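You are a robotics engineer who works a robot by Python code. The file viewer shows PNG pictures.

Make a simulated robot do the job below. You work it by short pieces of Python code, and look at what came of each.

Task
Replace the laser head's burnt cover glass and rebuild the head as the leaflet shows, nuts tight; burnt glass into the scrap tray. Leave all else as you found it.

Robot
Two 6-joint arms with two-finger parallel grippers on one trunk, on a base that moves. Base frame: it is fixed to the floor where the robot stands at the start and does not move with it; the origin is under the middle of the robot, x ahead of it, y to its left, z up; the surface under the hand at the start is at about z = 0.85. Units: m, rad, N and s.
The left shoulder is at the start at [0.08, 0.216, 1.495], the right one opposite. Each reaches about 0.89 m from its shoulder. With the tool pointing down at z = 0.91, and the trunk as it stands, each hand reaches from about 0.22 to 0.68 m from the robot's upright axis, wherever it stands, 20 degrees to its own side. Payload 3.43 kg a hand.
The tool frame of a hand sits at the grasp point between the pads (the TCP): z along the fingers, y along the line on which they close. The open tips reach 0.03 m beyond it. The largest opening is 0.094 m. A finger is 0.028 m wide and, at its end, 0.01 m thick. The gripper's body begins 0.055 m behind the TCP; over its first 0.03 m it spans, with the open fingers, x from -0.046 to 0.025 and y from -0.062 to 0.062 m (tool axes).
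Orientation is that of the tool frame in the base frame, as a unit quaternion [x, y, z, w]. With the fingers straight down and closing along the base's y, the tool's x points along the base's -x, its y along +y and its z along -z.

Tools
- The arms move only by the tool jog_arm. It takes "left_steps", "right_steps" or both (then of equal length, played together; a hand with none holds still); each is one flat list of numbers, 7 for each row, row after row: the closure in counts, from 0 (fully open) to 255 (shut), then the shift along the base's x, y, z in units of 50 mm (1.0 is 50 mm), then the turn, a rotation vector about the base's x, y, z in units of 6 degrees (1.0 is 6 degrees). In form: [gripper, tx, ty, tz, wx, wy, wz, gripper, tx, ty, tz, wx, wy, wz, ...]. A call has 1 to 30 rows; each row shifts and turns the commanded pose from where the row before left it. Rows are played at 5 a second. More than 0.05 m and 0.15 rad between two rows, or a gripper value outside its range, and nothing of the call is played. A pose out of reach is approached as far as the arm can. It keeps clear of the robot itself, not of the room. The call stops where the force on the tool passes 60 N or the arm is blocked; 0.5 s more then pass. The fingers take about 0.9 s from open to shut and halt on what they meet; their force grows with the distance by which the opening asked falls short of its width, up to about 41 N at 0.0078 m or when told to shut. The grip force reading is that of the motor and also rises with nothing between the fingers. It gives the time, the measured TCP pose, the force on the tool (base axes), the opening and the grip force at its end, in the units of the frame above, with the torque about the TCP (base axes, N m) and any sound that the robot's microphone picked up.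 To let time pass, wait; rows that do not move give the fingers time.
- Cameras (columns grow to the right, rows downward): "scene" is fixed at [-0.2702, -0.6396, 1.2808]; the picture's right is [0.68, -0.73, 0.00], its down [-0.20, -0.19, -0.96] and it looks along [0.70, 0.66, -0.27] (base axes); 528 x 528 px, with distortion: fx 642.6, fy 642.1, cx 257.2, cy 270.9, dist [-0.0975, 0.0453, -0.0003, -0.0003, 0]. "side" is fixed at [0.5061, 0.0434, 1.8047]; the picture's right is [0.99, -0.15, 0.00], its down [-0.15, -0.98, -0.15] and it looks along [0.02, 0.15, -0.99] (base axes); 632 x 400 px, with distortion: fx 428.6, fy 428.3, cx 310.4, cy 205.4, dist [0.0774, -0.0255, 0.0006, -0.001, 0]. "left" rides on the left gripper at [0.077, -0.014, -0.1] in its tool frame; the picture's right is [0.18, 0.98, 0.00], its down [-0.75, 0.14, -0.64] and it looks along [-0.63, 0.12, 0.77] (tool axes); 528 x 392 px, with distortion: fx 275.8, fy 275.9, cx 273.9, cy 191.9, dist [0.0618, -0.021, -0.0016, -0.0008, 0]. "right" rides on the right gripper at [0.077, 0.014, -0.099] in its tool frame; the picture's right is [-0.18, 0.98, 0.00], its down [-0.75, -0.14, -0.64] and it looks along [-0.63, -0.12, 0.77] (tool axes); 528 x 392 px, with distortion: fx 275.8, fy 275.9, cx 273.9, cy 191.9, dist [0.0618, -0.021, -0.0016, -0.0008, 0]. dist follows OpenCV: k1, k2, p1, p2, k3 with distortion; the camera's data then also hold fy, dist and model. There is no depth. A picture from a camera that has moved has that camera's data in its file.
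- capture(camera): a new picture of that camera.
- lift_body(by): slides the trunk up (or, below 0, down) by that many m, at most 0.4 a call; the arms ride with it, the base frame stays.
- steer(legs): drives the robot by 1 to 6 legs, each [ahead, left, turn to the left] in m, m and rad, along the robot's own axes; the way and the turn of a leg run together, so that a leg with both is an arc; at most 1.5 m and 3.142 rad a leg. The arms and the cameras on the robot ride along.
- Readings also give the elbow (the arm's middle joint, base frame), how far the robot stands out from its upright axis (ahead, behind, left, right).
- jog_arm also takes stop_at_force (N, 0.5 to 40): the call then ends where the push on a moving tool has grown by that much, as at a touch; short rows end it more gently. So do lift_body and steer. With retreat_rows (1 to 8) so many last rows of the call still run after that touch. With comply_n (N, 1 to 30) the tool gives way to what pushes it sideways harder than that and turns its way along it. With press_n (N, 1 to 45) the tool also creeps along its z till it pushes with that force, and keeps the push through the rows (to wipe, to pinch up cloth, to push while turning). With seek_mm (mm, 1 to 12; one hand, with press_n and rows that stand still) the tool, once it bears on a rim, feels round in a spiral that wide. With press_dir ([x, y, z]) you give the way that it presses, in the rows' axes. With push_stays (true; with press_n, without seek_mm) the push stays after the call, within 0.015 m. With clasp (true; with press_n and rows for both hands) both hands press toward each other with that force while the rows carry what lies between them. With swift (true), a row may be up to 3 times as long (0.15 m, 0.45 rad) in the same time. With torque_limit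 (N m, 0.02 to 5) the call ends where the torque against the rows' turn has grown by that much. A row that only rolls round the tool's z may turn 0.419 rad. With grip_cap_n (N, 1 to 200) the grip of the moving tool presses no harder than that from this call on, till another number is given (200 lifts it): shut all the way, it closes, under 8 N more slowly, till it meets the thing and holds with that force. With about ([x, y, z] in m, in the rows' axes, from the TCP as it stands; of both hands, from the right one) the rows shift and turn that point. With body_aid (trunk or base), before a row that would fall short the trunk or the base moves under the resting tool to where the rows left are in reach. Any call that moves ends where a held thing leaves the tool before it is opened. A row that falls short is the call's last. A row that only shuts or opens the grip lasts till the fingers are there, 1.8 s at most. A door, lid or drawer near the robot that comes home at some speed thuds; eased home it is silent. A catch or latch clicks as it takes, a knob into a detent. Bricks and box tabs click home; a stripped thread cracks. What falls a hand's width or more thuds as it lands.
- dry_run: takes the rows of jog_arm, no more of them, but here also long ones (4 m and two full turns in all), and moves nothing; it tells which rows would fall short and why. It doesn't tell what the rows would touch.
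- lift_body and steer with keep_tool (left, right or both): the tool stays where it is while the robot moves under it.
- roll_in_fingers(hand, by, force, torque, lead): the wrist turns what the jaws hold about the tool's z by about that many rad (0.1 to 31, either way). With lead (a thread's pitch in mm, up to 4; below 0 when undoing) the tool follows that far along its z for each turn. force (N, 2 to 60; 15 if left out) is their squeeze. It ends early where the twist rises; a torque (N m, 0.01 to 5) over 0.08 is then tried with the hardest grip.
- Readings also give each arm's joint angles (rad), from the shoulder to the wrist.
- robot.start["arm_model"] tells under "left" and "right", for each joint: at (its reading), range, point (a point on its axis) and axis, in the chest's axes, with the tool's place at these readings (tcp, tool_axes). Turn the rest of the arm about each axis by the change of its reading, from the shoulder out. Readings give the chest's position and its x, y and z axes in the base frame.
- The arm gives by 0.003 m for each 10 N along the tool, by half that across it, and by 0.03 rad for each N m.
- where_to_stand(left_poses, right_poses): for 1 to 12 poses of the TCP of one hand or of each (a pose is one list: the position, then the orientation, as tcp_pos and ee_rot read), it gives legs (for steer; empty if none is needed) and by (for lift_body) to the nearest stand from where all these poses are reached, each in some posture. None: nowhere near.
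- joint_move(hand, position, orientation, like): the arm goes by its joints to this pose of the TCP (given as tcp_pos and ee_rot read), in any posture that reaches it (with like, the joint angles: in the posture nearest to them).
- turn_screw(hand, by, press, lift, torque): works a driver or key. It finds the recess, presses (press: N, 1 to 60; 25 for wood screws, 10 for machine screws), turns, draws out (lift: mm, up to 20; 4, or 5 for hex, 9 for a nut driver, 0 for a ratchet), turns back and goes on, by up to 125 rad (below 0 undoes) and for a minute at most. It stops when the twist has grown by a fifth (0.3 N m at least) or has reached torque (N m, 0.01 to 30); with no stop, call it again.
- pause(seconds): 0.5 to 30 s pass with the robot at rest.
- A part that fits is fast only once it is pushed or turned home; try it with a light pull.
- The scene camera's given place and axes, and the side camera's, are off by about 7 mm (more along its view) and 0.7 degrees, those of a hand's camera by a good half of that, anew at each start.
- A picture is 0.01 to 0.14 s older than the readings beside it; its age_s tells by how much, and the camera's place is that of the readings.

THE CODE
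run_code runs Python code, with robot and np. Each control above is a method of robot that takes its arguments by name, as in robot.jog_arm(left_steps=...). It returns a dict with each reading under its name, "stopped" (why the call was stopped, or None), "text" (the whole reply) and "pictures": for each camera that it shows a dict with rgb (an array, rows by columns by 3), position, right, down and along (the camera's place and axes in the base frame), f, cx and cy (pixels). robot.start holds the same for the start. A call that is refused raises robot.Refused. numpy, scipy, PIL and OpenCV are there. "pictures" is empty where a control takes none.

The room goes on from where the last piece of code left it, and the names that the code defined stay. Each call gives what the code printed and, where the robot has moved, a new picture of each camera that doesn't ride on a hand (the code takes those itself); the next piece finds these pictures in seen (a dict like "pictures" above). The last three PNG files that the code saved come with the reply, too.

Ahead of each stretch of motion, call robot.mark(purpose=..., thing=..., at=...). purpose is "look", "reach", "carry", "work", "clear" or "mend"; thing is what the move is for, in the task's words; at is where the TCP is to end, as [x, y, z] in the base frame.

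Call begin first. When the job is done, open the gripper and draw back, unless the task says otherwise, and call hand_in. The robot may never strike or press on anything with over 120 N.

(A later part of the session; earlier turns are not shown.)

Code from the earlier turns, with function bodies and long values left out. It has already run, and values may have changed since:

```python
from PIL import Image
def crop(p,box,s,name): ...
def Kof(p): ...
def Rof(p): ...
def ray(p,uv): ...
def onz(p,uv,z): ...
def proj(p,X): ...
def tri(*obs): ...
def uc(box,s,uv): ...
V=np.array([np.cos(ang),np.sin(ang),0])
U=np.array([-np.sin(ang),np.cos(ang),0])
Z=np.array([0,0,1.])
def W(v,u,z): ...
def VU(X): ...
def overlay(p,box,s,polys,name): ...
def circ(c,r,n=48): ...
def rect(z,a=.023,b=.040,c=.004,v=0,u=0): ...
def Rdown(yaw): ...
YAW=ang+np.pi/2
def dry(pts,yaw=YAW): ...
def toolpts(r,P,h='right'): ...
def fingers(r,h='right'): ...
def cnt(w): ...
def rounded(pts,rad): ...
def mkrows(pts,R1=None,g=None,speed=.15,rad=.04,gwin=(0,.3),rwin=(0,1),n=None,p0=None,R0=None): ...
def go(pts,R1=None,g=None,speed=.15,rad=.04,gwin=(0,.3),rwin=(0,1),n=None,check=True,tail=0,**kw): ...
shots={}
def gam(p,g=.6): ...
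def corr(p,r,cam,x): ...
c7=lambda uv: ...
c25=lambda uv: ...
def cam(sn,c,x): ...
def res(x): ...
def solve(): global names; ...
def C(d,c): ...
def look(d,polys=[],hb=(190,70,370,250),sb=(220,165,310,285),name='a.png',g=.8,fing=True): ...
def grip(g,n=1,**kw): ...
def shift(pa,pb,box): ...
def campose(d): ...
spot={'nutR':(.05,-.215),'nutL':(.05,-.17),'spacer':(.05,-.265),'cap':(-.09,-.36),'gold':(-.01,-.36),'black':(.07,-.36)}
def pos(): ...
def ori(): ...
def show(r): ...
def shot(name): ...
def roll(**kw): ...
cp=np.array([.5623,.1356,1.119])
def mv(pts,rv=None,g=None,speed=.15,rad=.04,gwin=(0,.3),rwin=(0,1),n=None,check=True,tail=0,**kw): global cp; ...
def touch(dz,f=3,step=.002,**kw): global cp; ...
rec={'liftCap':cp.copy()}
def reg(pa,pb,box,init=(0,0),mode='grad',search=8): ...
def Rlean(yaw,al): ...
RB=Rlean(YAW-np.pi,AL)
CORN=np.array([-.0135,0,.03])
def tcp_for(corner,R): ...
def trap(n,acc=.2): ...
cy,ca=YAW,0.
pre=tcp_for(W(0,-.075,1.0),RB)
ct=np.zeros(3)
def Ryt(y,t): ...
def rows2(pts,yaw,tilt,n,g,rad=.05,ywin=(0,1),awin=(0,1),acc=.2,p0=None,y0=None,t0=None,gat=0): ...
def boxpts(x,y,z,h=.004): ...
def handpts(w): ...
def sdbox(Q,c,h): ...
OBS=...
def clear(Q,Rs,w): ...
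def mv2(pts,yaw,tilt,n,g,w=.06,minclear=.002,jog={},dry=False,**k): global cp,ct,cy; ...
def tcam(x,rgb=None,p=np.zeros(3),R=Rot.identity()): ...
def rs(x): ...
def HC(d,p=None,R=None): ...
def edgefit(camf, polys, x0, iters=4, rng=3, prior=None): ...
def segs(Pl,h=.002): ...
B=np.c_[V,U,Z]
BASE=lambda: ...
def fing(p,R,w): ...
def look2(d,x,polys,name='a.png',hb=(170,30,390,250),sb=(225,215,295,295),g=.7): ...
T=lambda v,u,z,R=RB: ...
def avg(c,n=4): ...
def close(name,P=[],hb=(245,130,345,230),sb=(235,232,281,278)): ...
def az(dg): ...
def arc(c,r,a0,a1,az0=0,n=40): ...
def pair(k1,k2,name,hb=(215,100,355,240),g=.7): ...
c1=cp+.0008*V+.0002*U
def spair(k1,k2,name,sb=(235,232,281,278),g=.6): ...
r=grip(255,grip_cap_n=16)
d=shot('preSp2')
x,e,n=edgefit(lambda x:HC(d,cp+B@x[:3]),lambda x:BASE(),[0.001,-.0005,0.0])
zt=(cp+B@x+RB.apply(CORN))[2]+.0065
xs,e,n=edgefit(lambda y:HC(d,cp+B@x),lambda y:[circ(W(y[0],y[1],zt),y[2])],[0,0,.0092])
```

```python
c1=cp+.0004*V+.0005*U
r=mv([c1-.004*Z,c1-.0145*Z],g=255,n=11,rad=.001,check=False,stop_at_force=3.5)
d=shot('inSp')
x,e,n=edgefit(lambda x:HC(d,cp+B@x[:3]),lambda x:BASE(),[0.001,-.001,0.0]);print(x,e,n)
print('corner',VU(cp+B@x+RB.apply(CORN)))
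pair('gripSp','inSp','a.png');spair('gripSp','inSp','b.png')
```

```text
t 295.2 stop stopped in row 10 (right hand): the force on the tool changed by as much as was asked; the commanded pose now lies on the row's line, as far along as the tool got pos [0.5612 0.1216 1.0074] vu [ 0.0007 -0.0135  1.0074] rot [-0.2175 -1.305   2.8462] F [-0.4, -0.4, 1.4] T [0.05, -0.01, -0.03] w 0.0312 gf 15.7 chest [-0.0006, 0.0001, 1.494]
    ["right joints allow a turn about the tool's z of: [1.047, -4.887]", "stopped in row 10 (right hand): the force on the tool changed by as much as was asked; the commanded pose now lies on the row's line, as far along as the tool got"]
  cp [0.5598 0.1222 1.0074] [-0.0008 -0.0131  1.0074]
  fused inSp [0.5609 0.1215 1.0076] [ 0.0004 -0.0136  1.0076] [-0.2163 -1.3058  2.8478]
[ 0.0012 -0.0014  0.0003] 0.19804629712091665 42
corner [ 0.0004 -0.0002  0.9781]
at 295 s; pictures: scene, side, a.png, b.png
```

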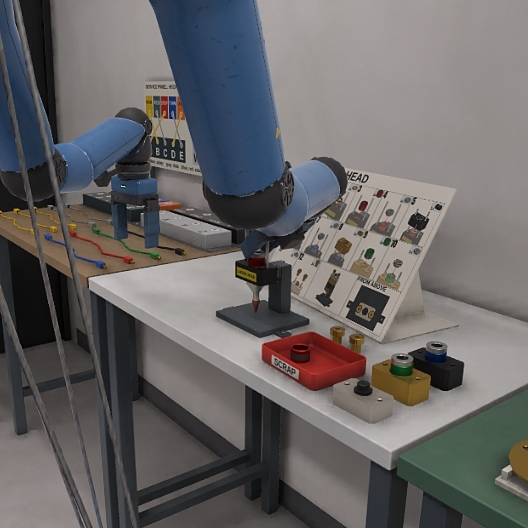

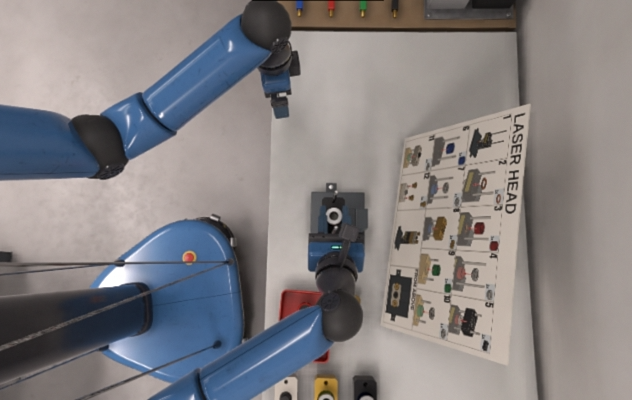

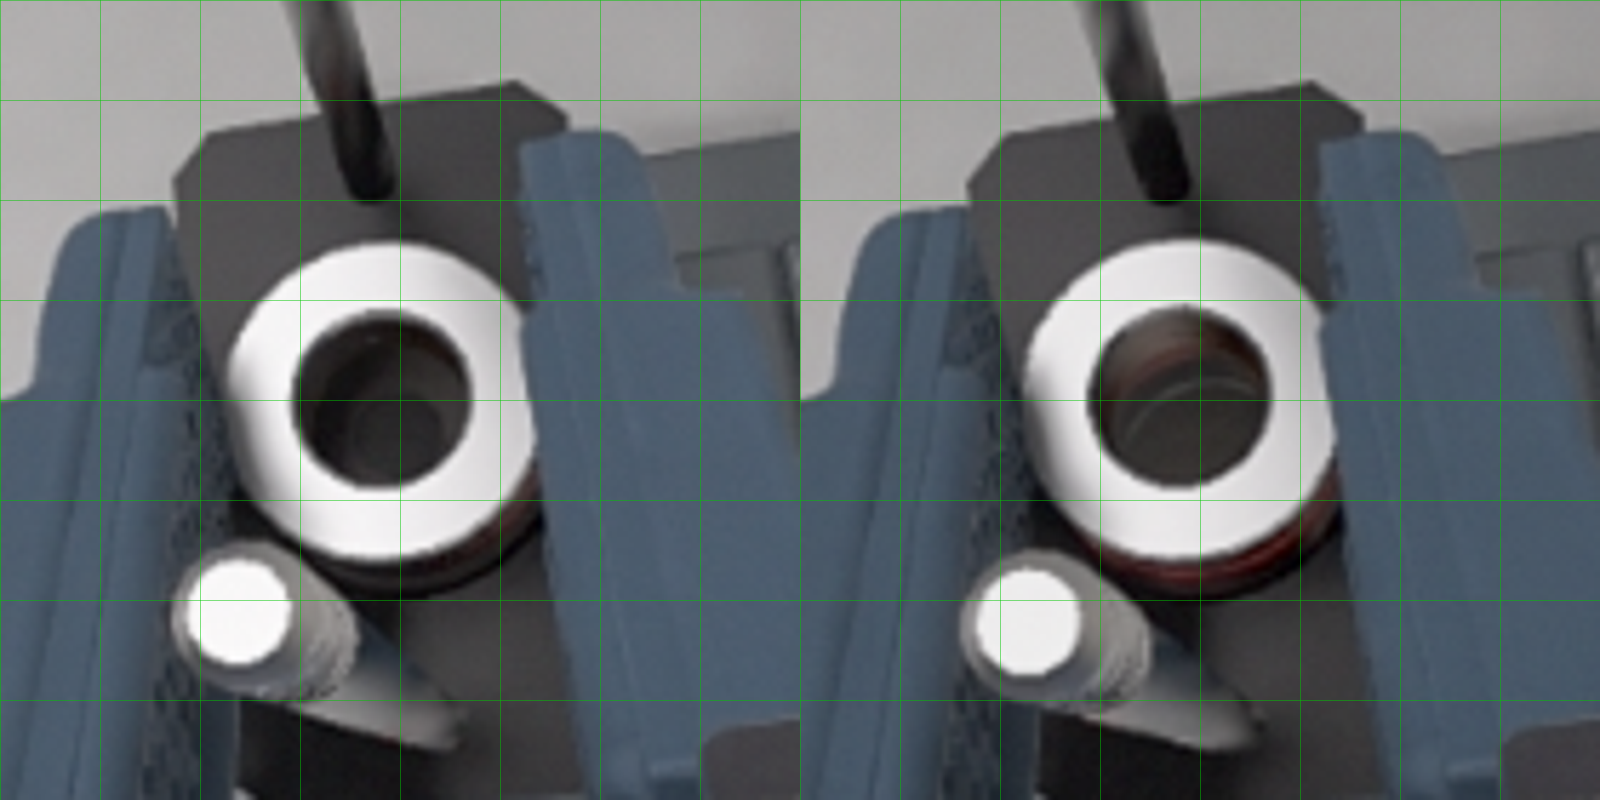

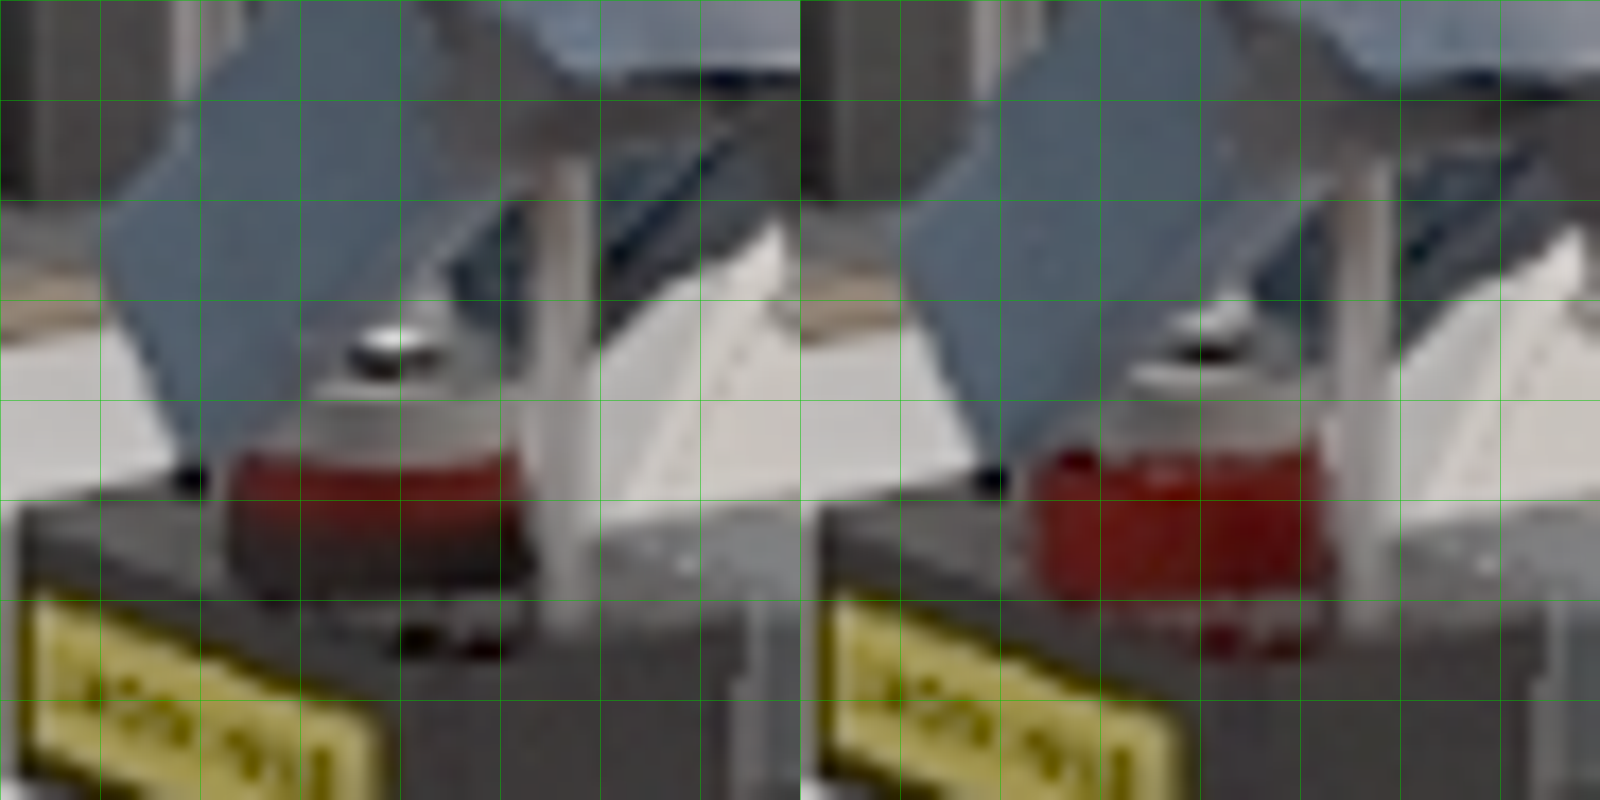

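```python
robot.mark(purpose='clear',thing='spacer',at=list(pre))
grip(cnt(.044))
d=shot('relSp2')
pair('atSp','relSp2','a.png');spair('atSp','relSp2','b.png')
```

```text
t 295.9 stop None pos [0.5604 0.1213 1.0062] vu [-0.0001 -0.0139  1.0062] rot [-0.2131 -1.3055  2.8464] F [0.1, 0.0, -0.8] T [-0.01, -0.01, 0.04] w 0.0443 gf 0.1 chest [-0.0003, 0.0003, 1.494]
    ["right joints allow a turn about the tool's z of: [1.047, -4.887]"]
  fused relSp2 [0.5609 0.1214 1.0069] [ 0.0004 -0.0137  1.0069] [-0.2143 -1.3067  2.847 ]
at 296 s; pictures: scene, side, a.png, b.png
```

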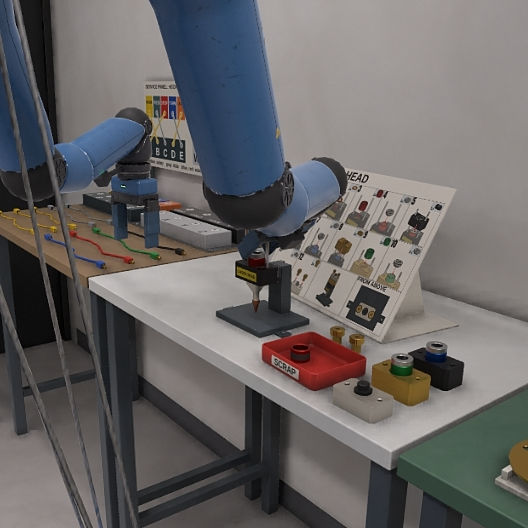

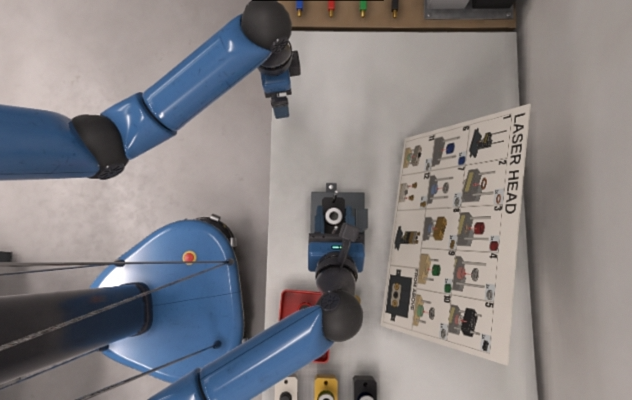

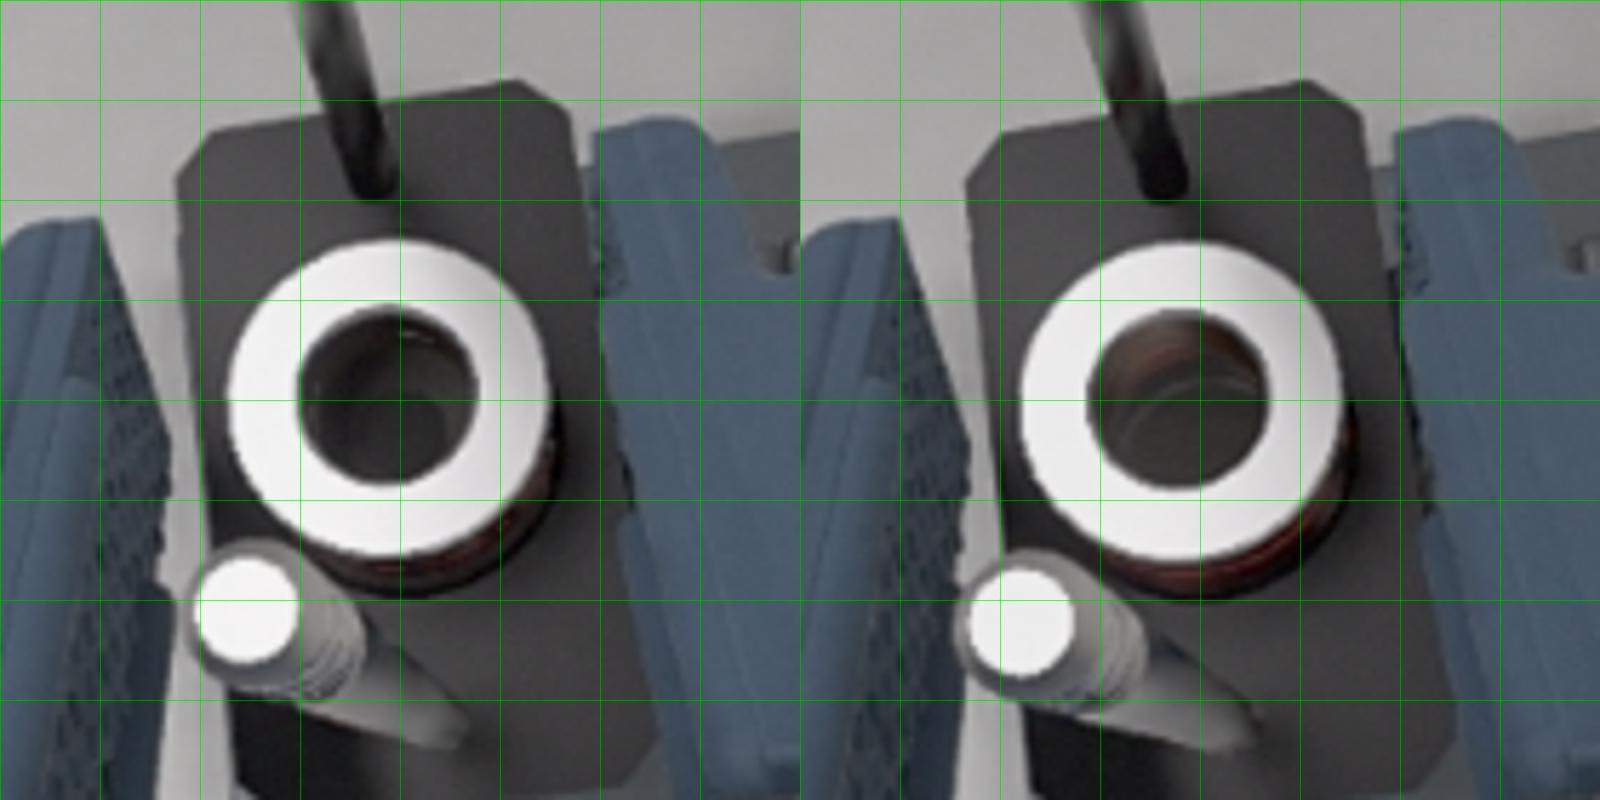

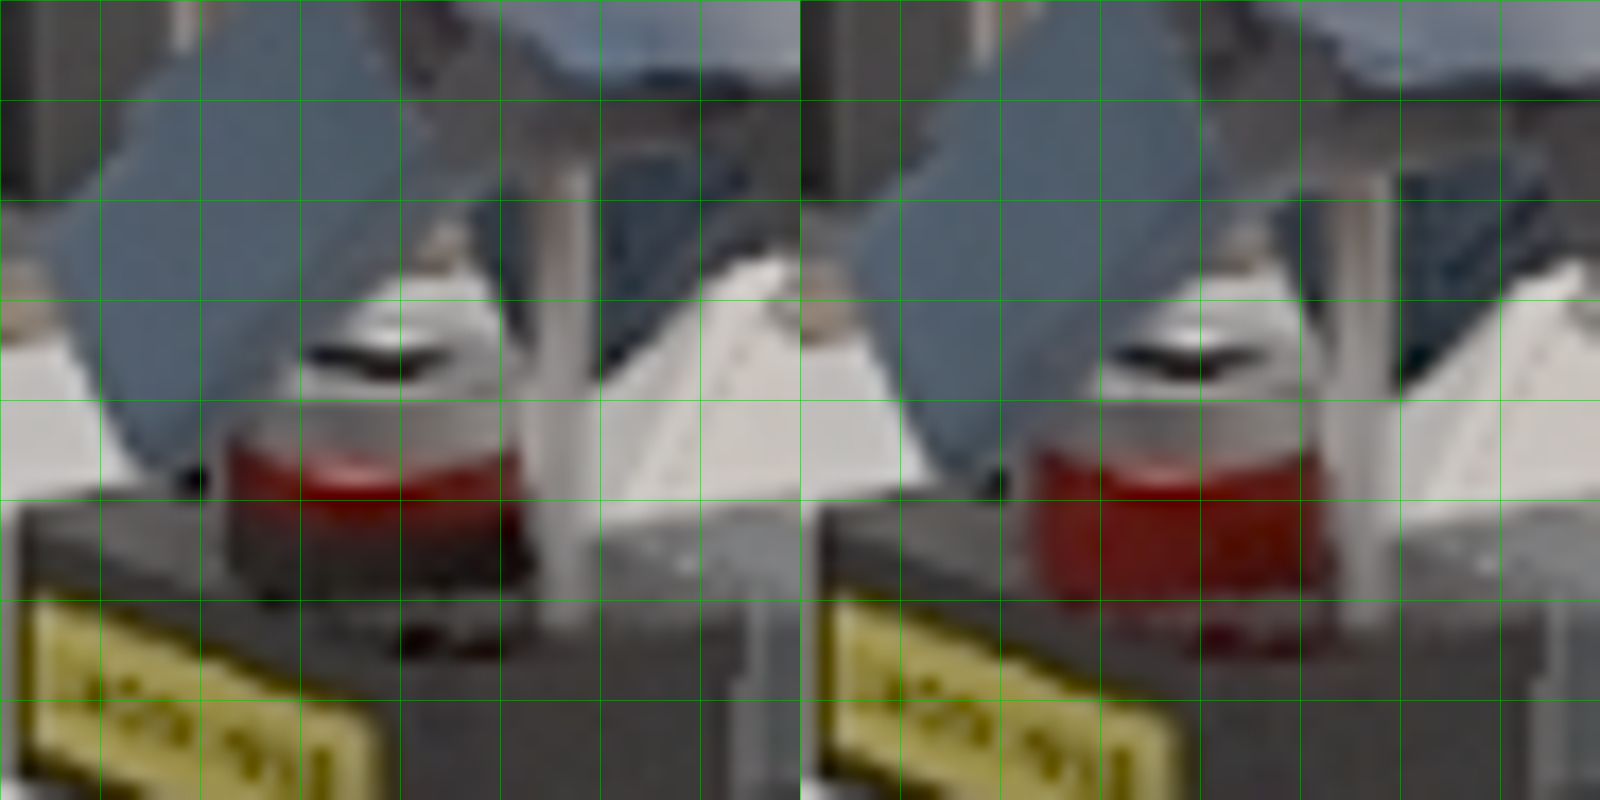

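```python
robot.mark(purpose='clear',thing='spacer',at=list(pre))
mv2([pre],cy,ct,6,cnt(.044),w=.044,acc=.3)
robot.mark(purpose='reach',thing='black block with blue lens and spacer',at=list(rec['setBlack']))
mv2(pts=[W(.03,-.2,1.05),W(.07,-.359,1.02),rec['setBlack']+.0006*V+.0008*U+.0005*Z],yaw=YAW,tilt=np.zeros(3),n=30,g=cnt(.060),ywin=(0,.84),awin=(0,.78),acc=.1,gat=.1)
d=shot('atBlack2')
pair('relBlack','atBlack2','a.png',hb=(170,40,390,260));spair('relBlack','atBlack2','b.png',sb=(400,320,480,400))
```

```text
max turn 0 max step 0.0188
clear mm {'rodR': 5, 'rodL': 20, 'base': 15, 'col': 15}
t 297.4 stop None pos [0.5491 0.0462 1.0304] vu [ 0.0009 -0.0898  1.0304] rot [ 0.211   1.3078 -2.8456] F [1.3, 0.7, -0.1] T [0.02, 0.0, -0.01] w 0.0443 gf 0.0 chest [-0.0005, -0.0001, 1.494]
    ["right joints allow a turn about the tool's z of: [1.047, -4.887]"]
  cp [ 0.     -0.0893  1.0296] roterr [-0.0011  0.0008  0.0033] q [-0.237, 0.283, 0.0, 1.422, 0.805, -1.358, 1.937]
max turn 0.145 max step 0.0143
clear mm {'rodR': 36, 'gold': 17, 'goldlens': 19, 'black': 6, 'blacklens': 11, 'table': 25}
t 303.7 stop None pos [ 0.5757 -0.2299  0.9006] vu [ 0.0718 -0.358   0.9006] rot [-0.0015 -0.0013 -0.0019] F [-0.9, -0.3, 1.0] T [0.0, -0.02, -0.01] w 0.0603 gf 0.0 chest [-0.0004, 0.0002, 1.494]
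    ["right joints allow a turn about the tool's z of: [4.363, -1.571]"]
  cp [ 0.0706 -0.3592  0.902 ] roterr [-0.0015 -0.0013 -0.0019] q [0.03, 0.428, 0.0, 1.026, -0.002, -1.452, -1.438]
  fused atBlack2 [ 0.5755 -0.2306  0.9009] [ 0.0717 -0.3587  0.9009] [-0.001  -0.0018 -0.0011]
at 304 s; pictures: scene, side, a.png, b.png
```

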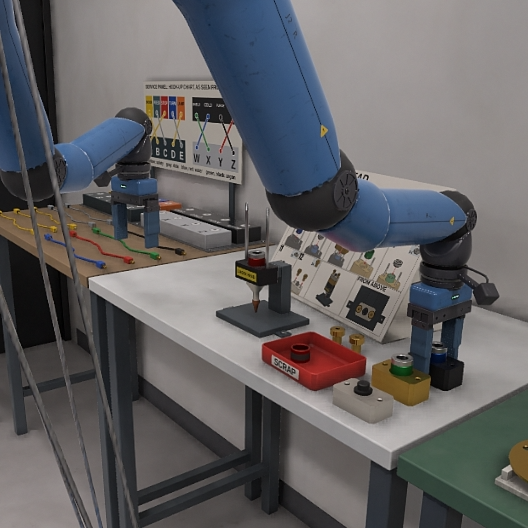

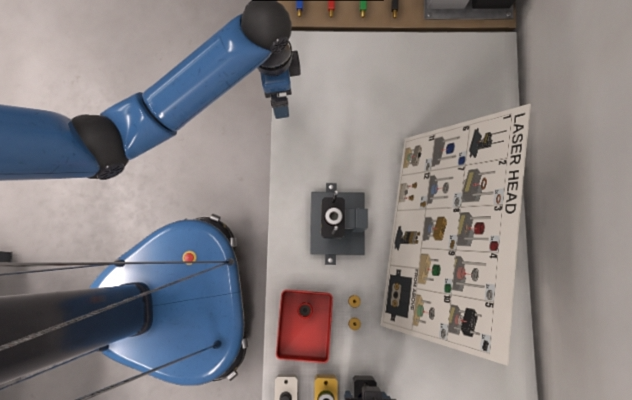

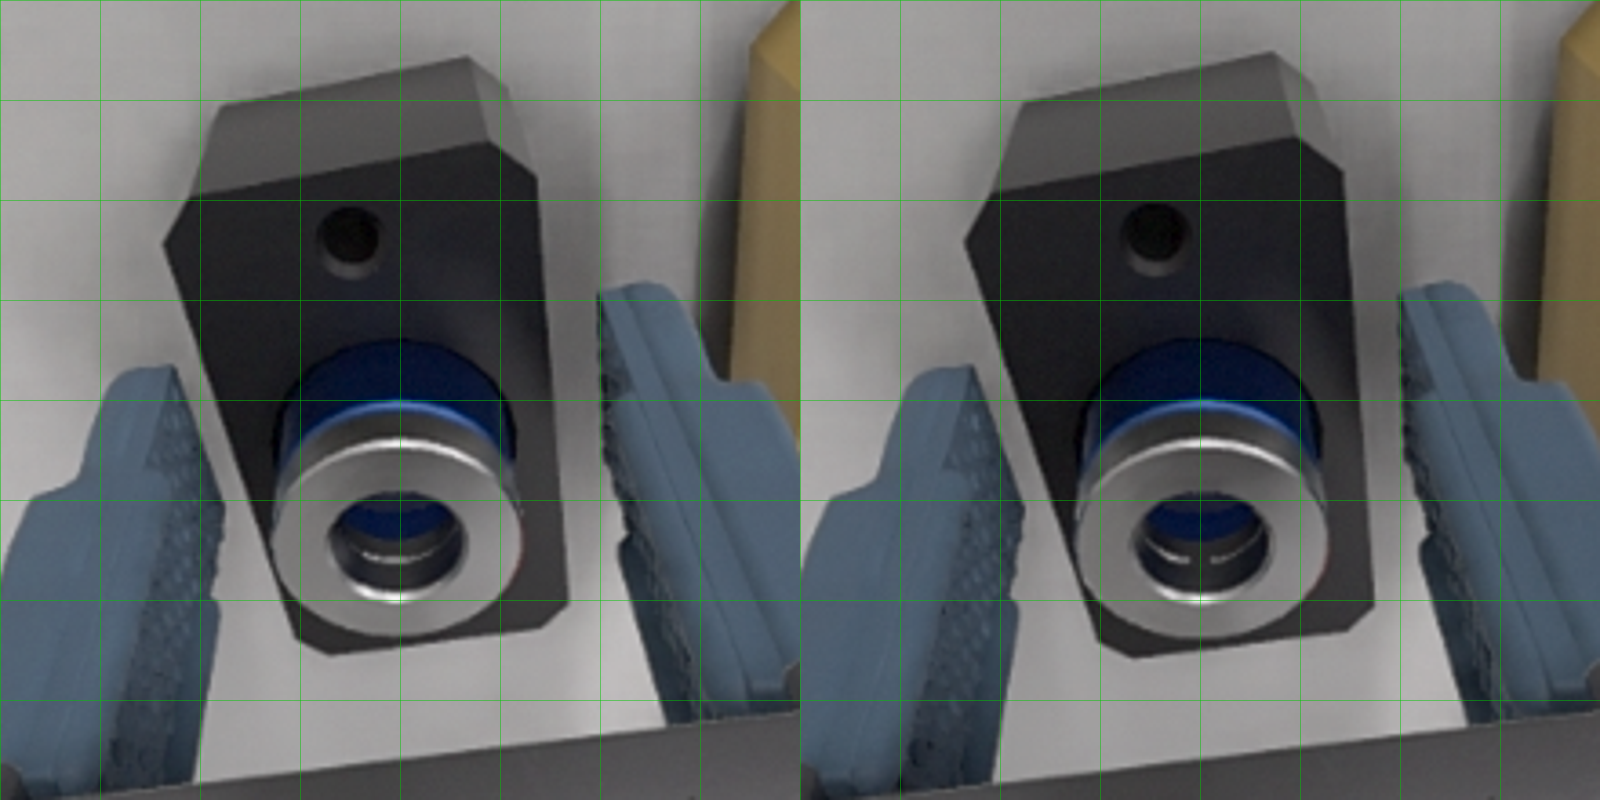

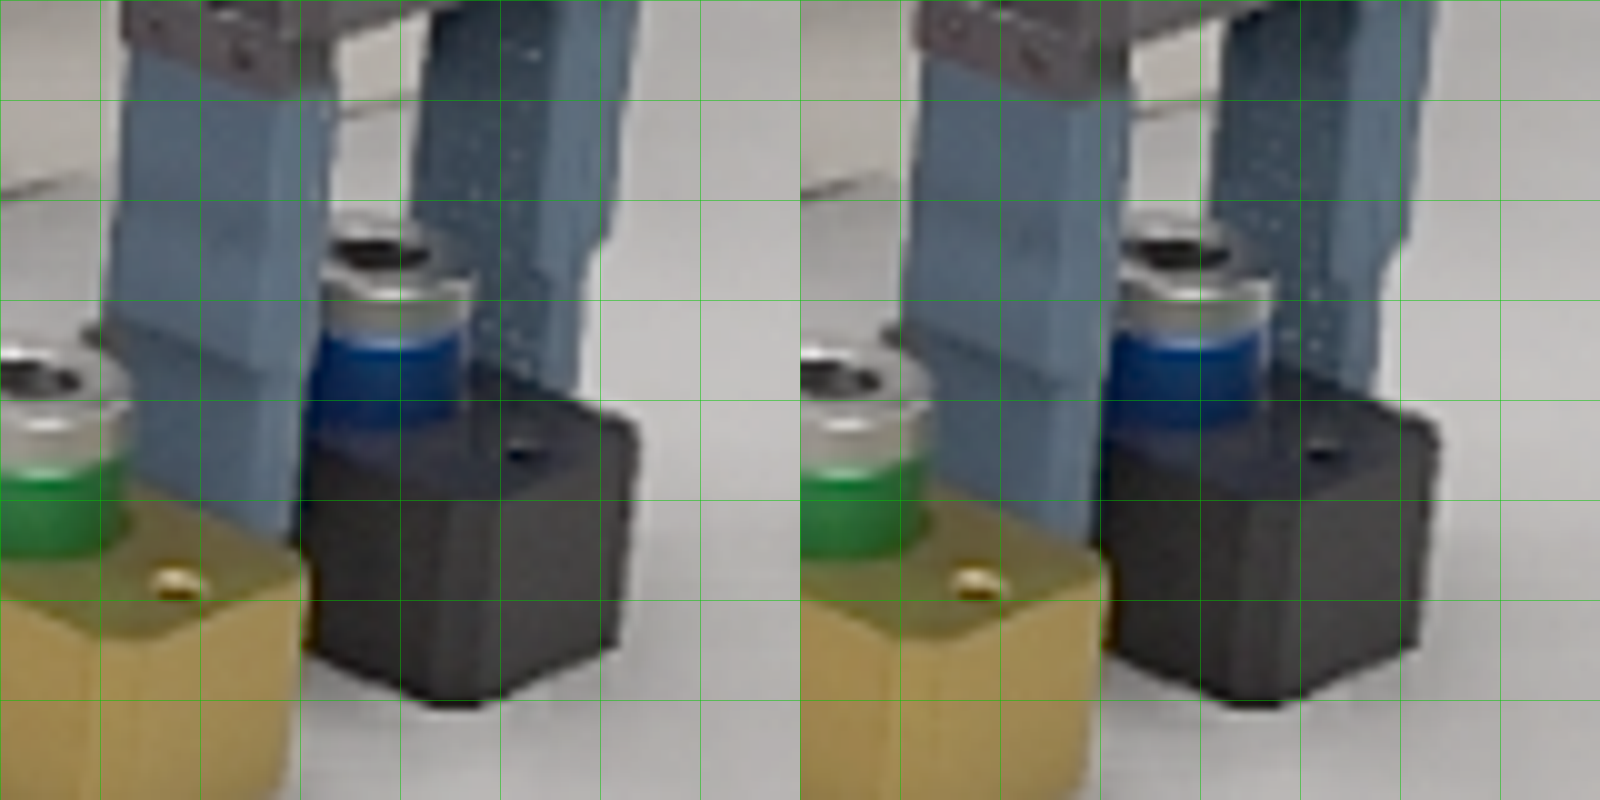

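```python
r=grip(255,grip_cap_n=35)
d=shot('gripBlack2');assert .044<r['right_width']<.048
robot.mark(purpose='carry',thing='black block with blue lens and spacer',at=list(W(0,0,1.017)))
mv([cp+.11*Z,W(.075,-.15,1.125),W(.015,-.03,1.15),W(-.0005,.0012,1.15),W(-.0005,.0012,1.1365)],g=255,speed=.10,rad=[.05,.08,.02,.008])
d=shot('preBlack');
def compare(kref,k,hboxes,bboxes,sboxes):
    for nm,c,bx in (('held','right',hboxes),('back','right',bboxes),('scene','scene',sboxes)):
        print(nm,[reg(shots[kref][c],shots[k][c],b) for b in bx])
    pair(kref,k,'a.png',hb=(170,0,390,240));spair(kref,k,'b.png',sb=(228,170,288,230))
compare('liftBlack','preBlack',[(255,92,282,120),(260,170,305,210),(245,205,335,225)],[(197,35,235,75),(258,12,285,50),(235,0,305,25)],[(265,178,284,205),(233,190,252,202)])
```

```text
t 304.9 stop None pos [ 0.5753 -0.2298  0.9007] vu [ 0.0714 -0.358   0.9007] rot [-0.0015 -0.0013 -0.0019] F [0.2, 0.6, -0.8] T [0.01, 0.0, -0.04] w 0.0459 gf 33.0 chest [-0.0002, -0.0, 1.494]
    ["right joints allow a turn about the tool's z of: [4.363, -1.571]"]
  fused gripBlack2 [ 0.5751 -0.2305  0.9009] [ 0.0713 -0.3587  0.9009] [-0.0012 -0.0015 -0.0011]
t 310.4 stop None pos [0.5646 0.1352 1.1362] vu [0.0018 0.0005 1.1362] rot [ 0.0087  0.0021 -0.0034] F [0.4, 0.4, -2.8] T [0.0, 0.0, 0.03] w 0.0459 gf 33.5 chest [0.0, 0.0002, 1.494]
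    ["right joints allow a turn about the tool's z of: [3.665, -2.094]"]
  cp [0.5624 0.1363 1.1365] [-0.0005  0.0012  1.1365]
  fused preBlack [0.5641 0.1349 1.1359] [0.0014 0.0001 1.1359] [ 0.0081  0.0006 -0.0024]
held [array([-0.5 , -1.  ,  0.97]), array([-0.375,  0.   ,  0.97 ]), array([-0.125,  0.375,  0.99 ])]
back [array([-1.  , -1.75,  0.97]), array([-0.625, -2.5  ,  0.97 ]), array([-0.625, -2.5  ,  0.96 ])]
scene [array([-0.125, -0.125,  0.99 ]), array([ 0.125, -0.25 ,  0.98 ])]
at 310 s; pictures: scene, side, a.png, b.png
```

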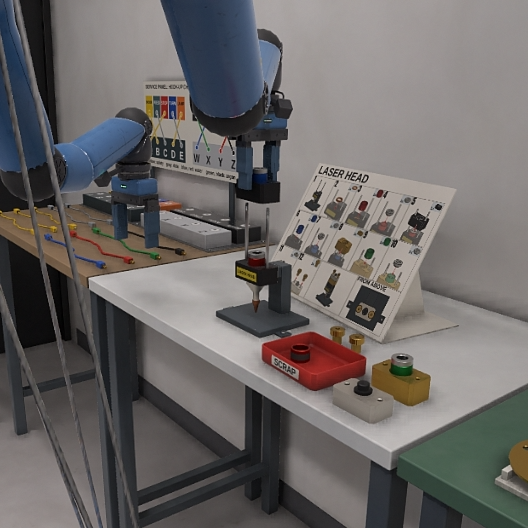

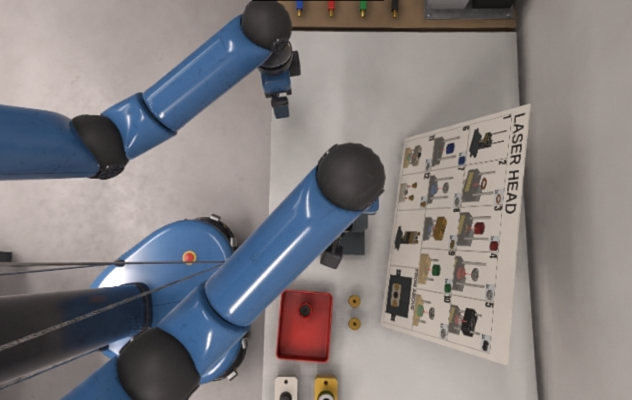

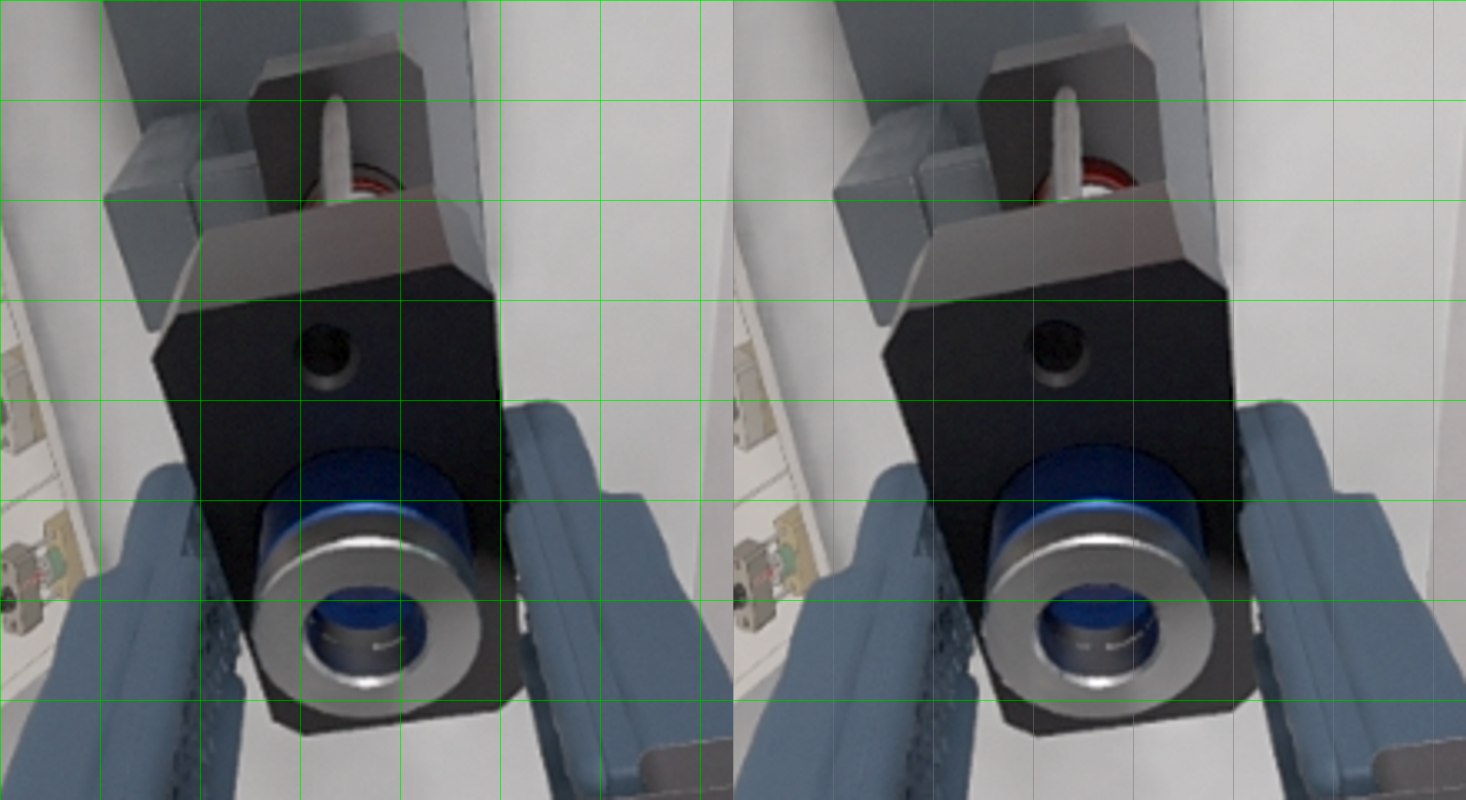

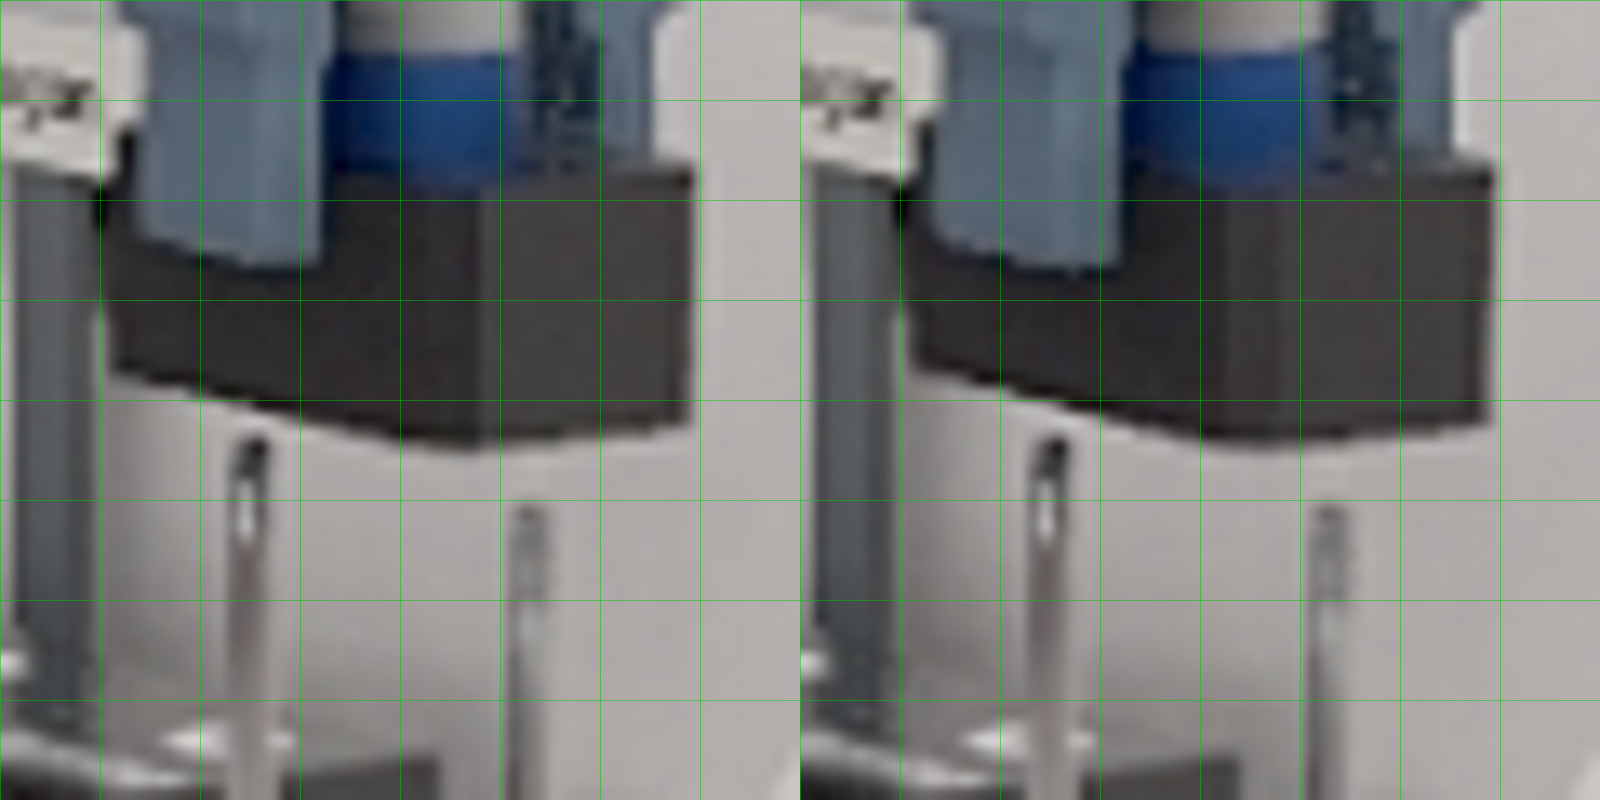

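```python
c1=cp.copy();c1[2]=1.0135
r=mv([c1],g=255,n=26,check=False,stop_at_force=7)
d=shot('inBlack')
pair('gripBlack','inBlack','a.png',hb=(170,30,390,270));spair('gripBlack','inBlack','b.png',sb=(225,220,295,290))
```

```text
t 317.1 stop stopped in row 26 (right hand): the force on the tool changed by as much as was asked; the commanded pose now lies on the row's line, as far along as the tool got pos [0.5624 0.1353 1.0173] vu [-0.0003  0.0002  1.0173] rot [ 0.0013 -0.0015 -0.0019] F [-0.3, -0.2, -1.6] T [-0.07, 0.07, 0.01] w 0.0459 gf 33.2 chest [-0.0004, 0.0004, 1.494]
    ["right joints allow a turn about the tool's z of: [3.665, -2.094]", "stopped in row 26 (right hand): the force on the tool changed by as much as was asked; the commanded pose now lies on the row's line, as far along as the tool got"]
  cp [0.5624 0.1363 1.0172] [-0.0005  0.0012  1.0172]
  fused inBlack [0.5626 0.1359 1.0173] [-0.0003  0.0009  1.0173] [ 0.0011 -0.0021 -0.0012]
at 317 s; pictures: scene, side, a.png, b.png
```

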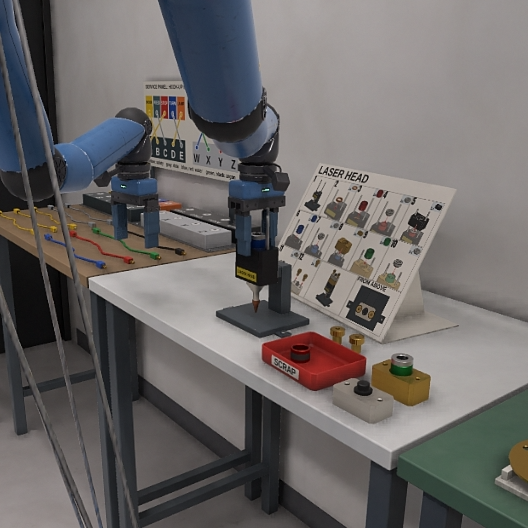

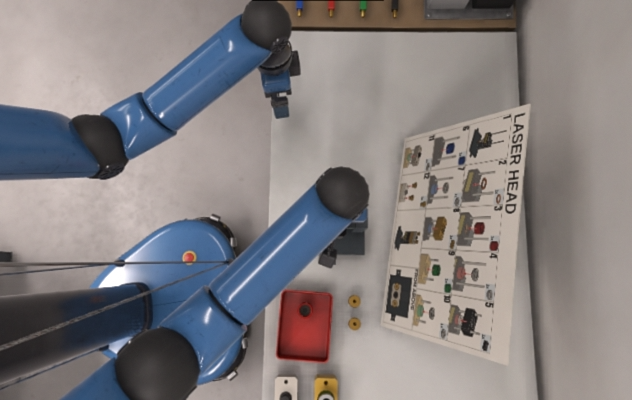

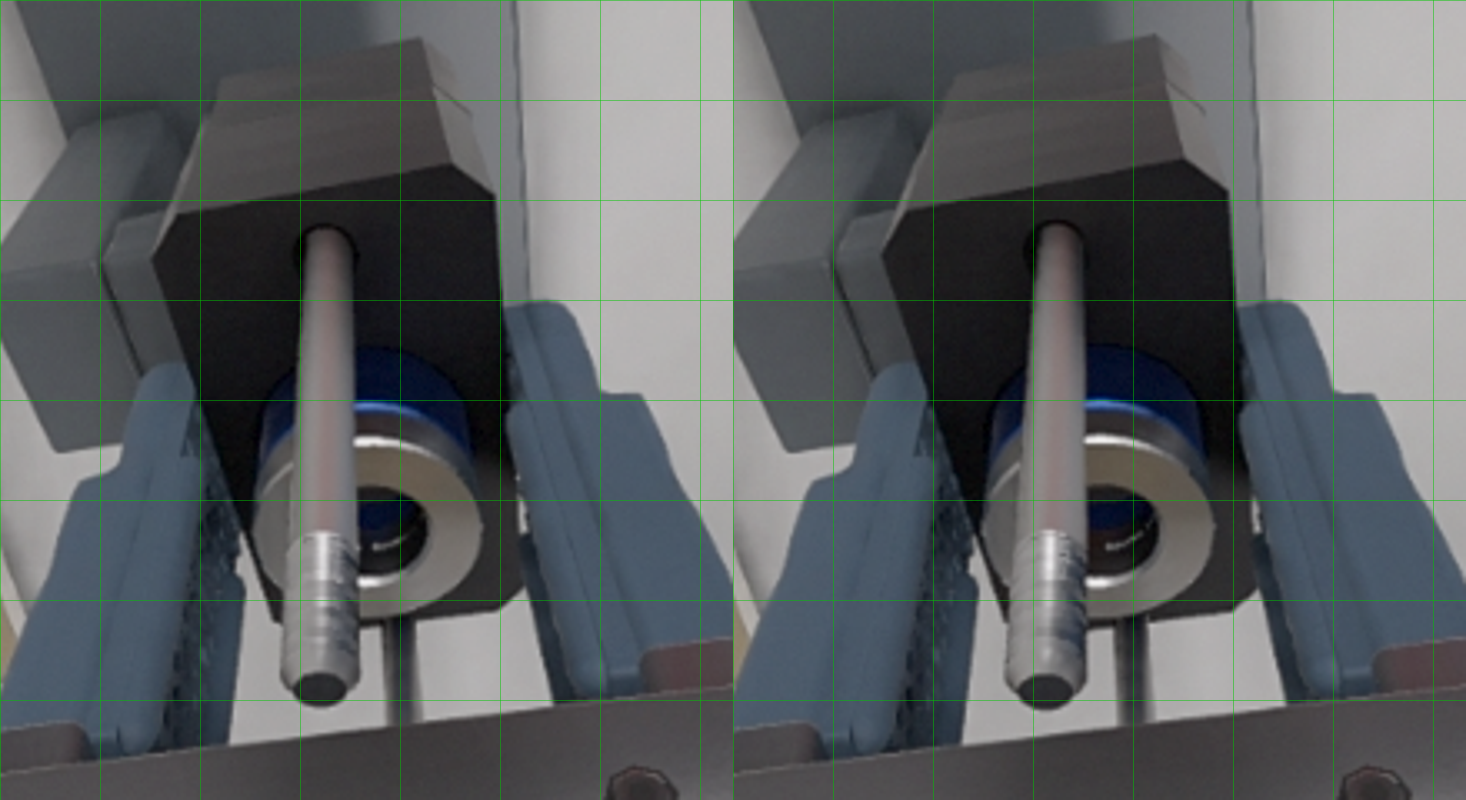

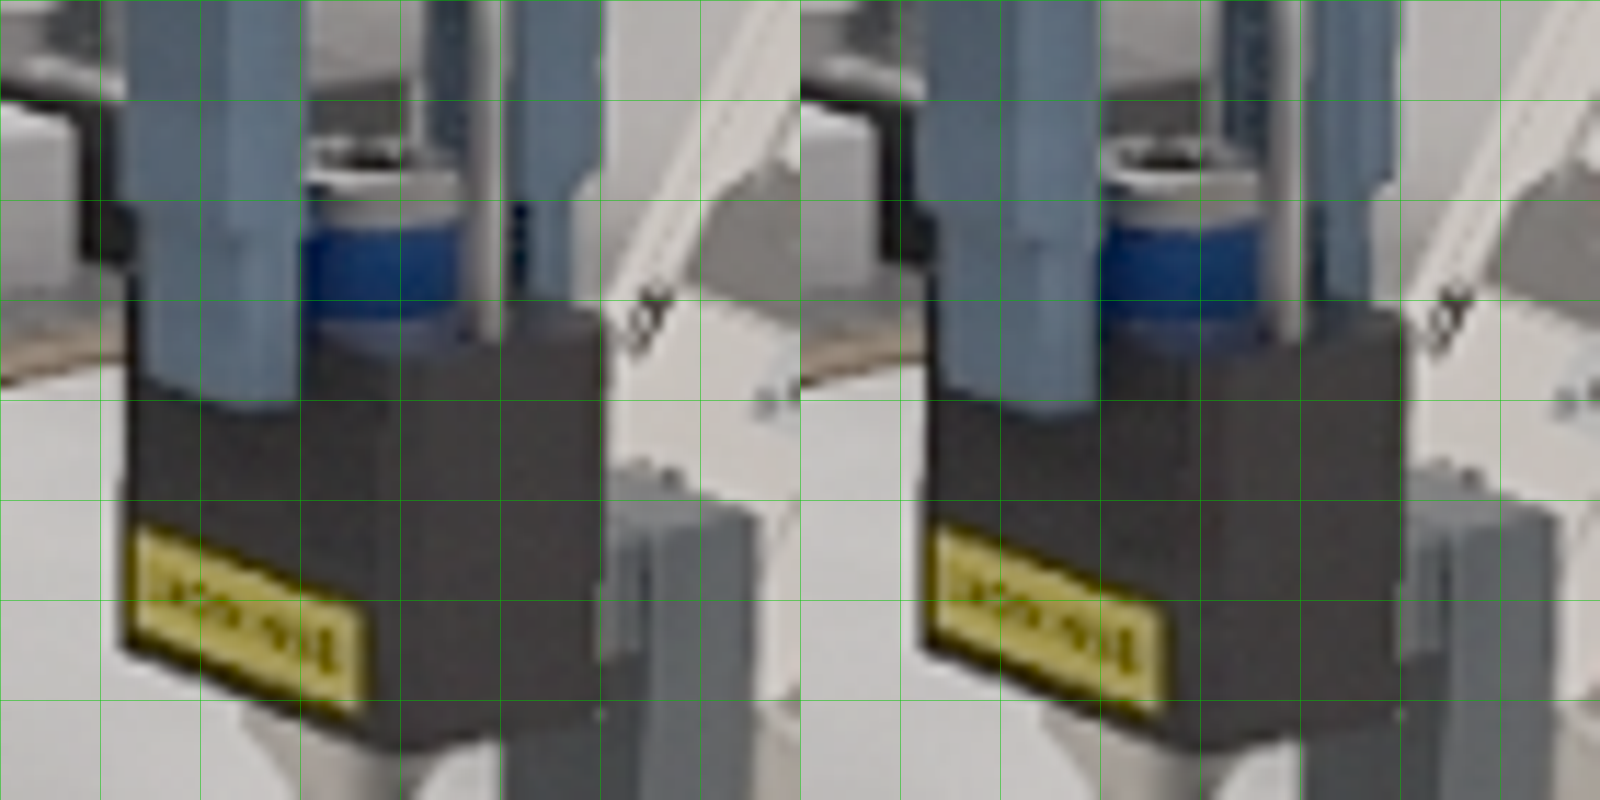

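```python
robot.mark(purpose='clear',thing='black block',at=list(W(0,0,1.13)))
grip(cnt(.062))
d=shot('relBlack2')
off=.0003*V+.0005*U
robot.mark(purpose='reach',thing='gold block with green lens and spacer',at=list(rec['setGold']+.007*Z))
v,u=spot['gold']
mv([W(0,.001,1.135),W(.045,-.13,1.115),W(v,u,.985),rec['setGold']+off+.007*Z],speed=.16,rad=[.025,.08,.04])
d=shot('atGold2')
r=grip(255,grip_cap_n=35)
d=shot('gripGold2')
pair('setGold','gripGold2','a.png',hb=(170,40,390,260));spair('atBlack','relBlack2','b.png',sb=(225,220,295,290))
```

```text
t 318.0 stop None pos [0.5632 0.136  1.015 ] vu [0.0003 0.0011 1.015 ] rot [ 0.0013 -0.0015 -0.0019] F [-0.2, -0.6, 0.0] T [-0.01, 0.01, 0.02] w 0.0618 gf 0.1 chest [-0.0003, 0.0003, 1.494]
    ["right joints allow a turn about the tool's z of: [3.665, -2.094]"]
  fused relBlack2 [0.5629 0.1358 1.0152] [0.     0.0008 1.0152] [-0.0002 -0.0011 -0.001 ]
t 322.2 stop None pos [ 0.4971 -0.2182  0.8927] vu [-0.0077 -0.3592  0.8927] rot [ 0.0026 -0.003   0.001 ] F [0.6, -0.1, 0.2] T [0.03, -0.01, 0.02] w 0.0618 gf 0.1 chest [-0.0004, 0.0002, 1.494]
    ["right joints allow a turn about the tool's z of: [4.363, -1.571]"]
  cp [ 0.495  -0.2182  0.8925] [-0.0097 -0.3595  0.8925]
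  fused atGold2 [ 0.4969 -0.2177  0.8922] [-0.008  -0.3587  0.8922] [ 0.0031 -0.0027  0.0007]
t 323.6 stop None pos [ 0.497  -0.2186  0.893 ] vu [-0.0077 -0.3596  0.893 ] rot [ 0.0026 -0.003  -0.0019] F [0.3, 0.5, 1.2] T [-0.12, 0.03, -0.04] w 0.0459 gf 32.5 chest [-0.0004, 0.0003, 1.494]
    ["right joints allow a turn about the tool's z of: [4.363, -1.571]"]
  fused gripGold2 [ 0.4968 -0.2182  0.8925] [-0.008  -0.3592  0.8925] [ 0.0031 -0.0024 -0.001 ]
at 324 s; pictures: scene, side, a.png, b.png
```

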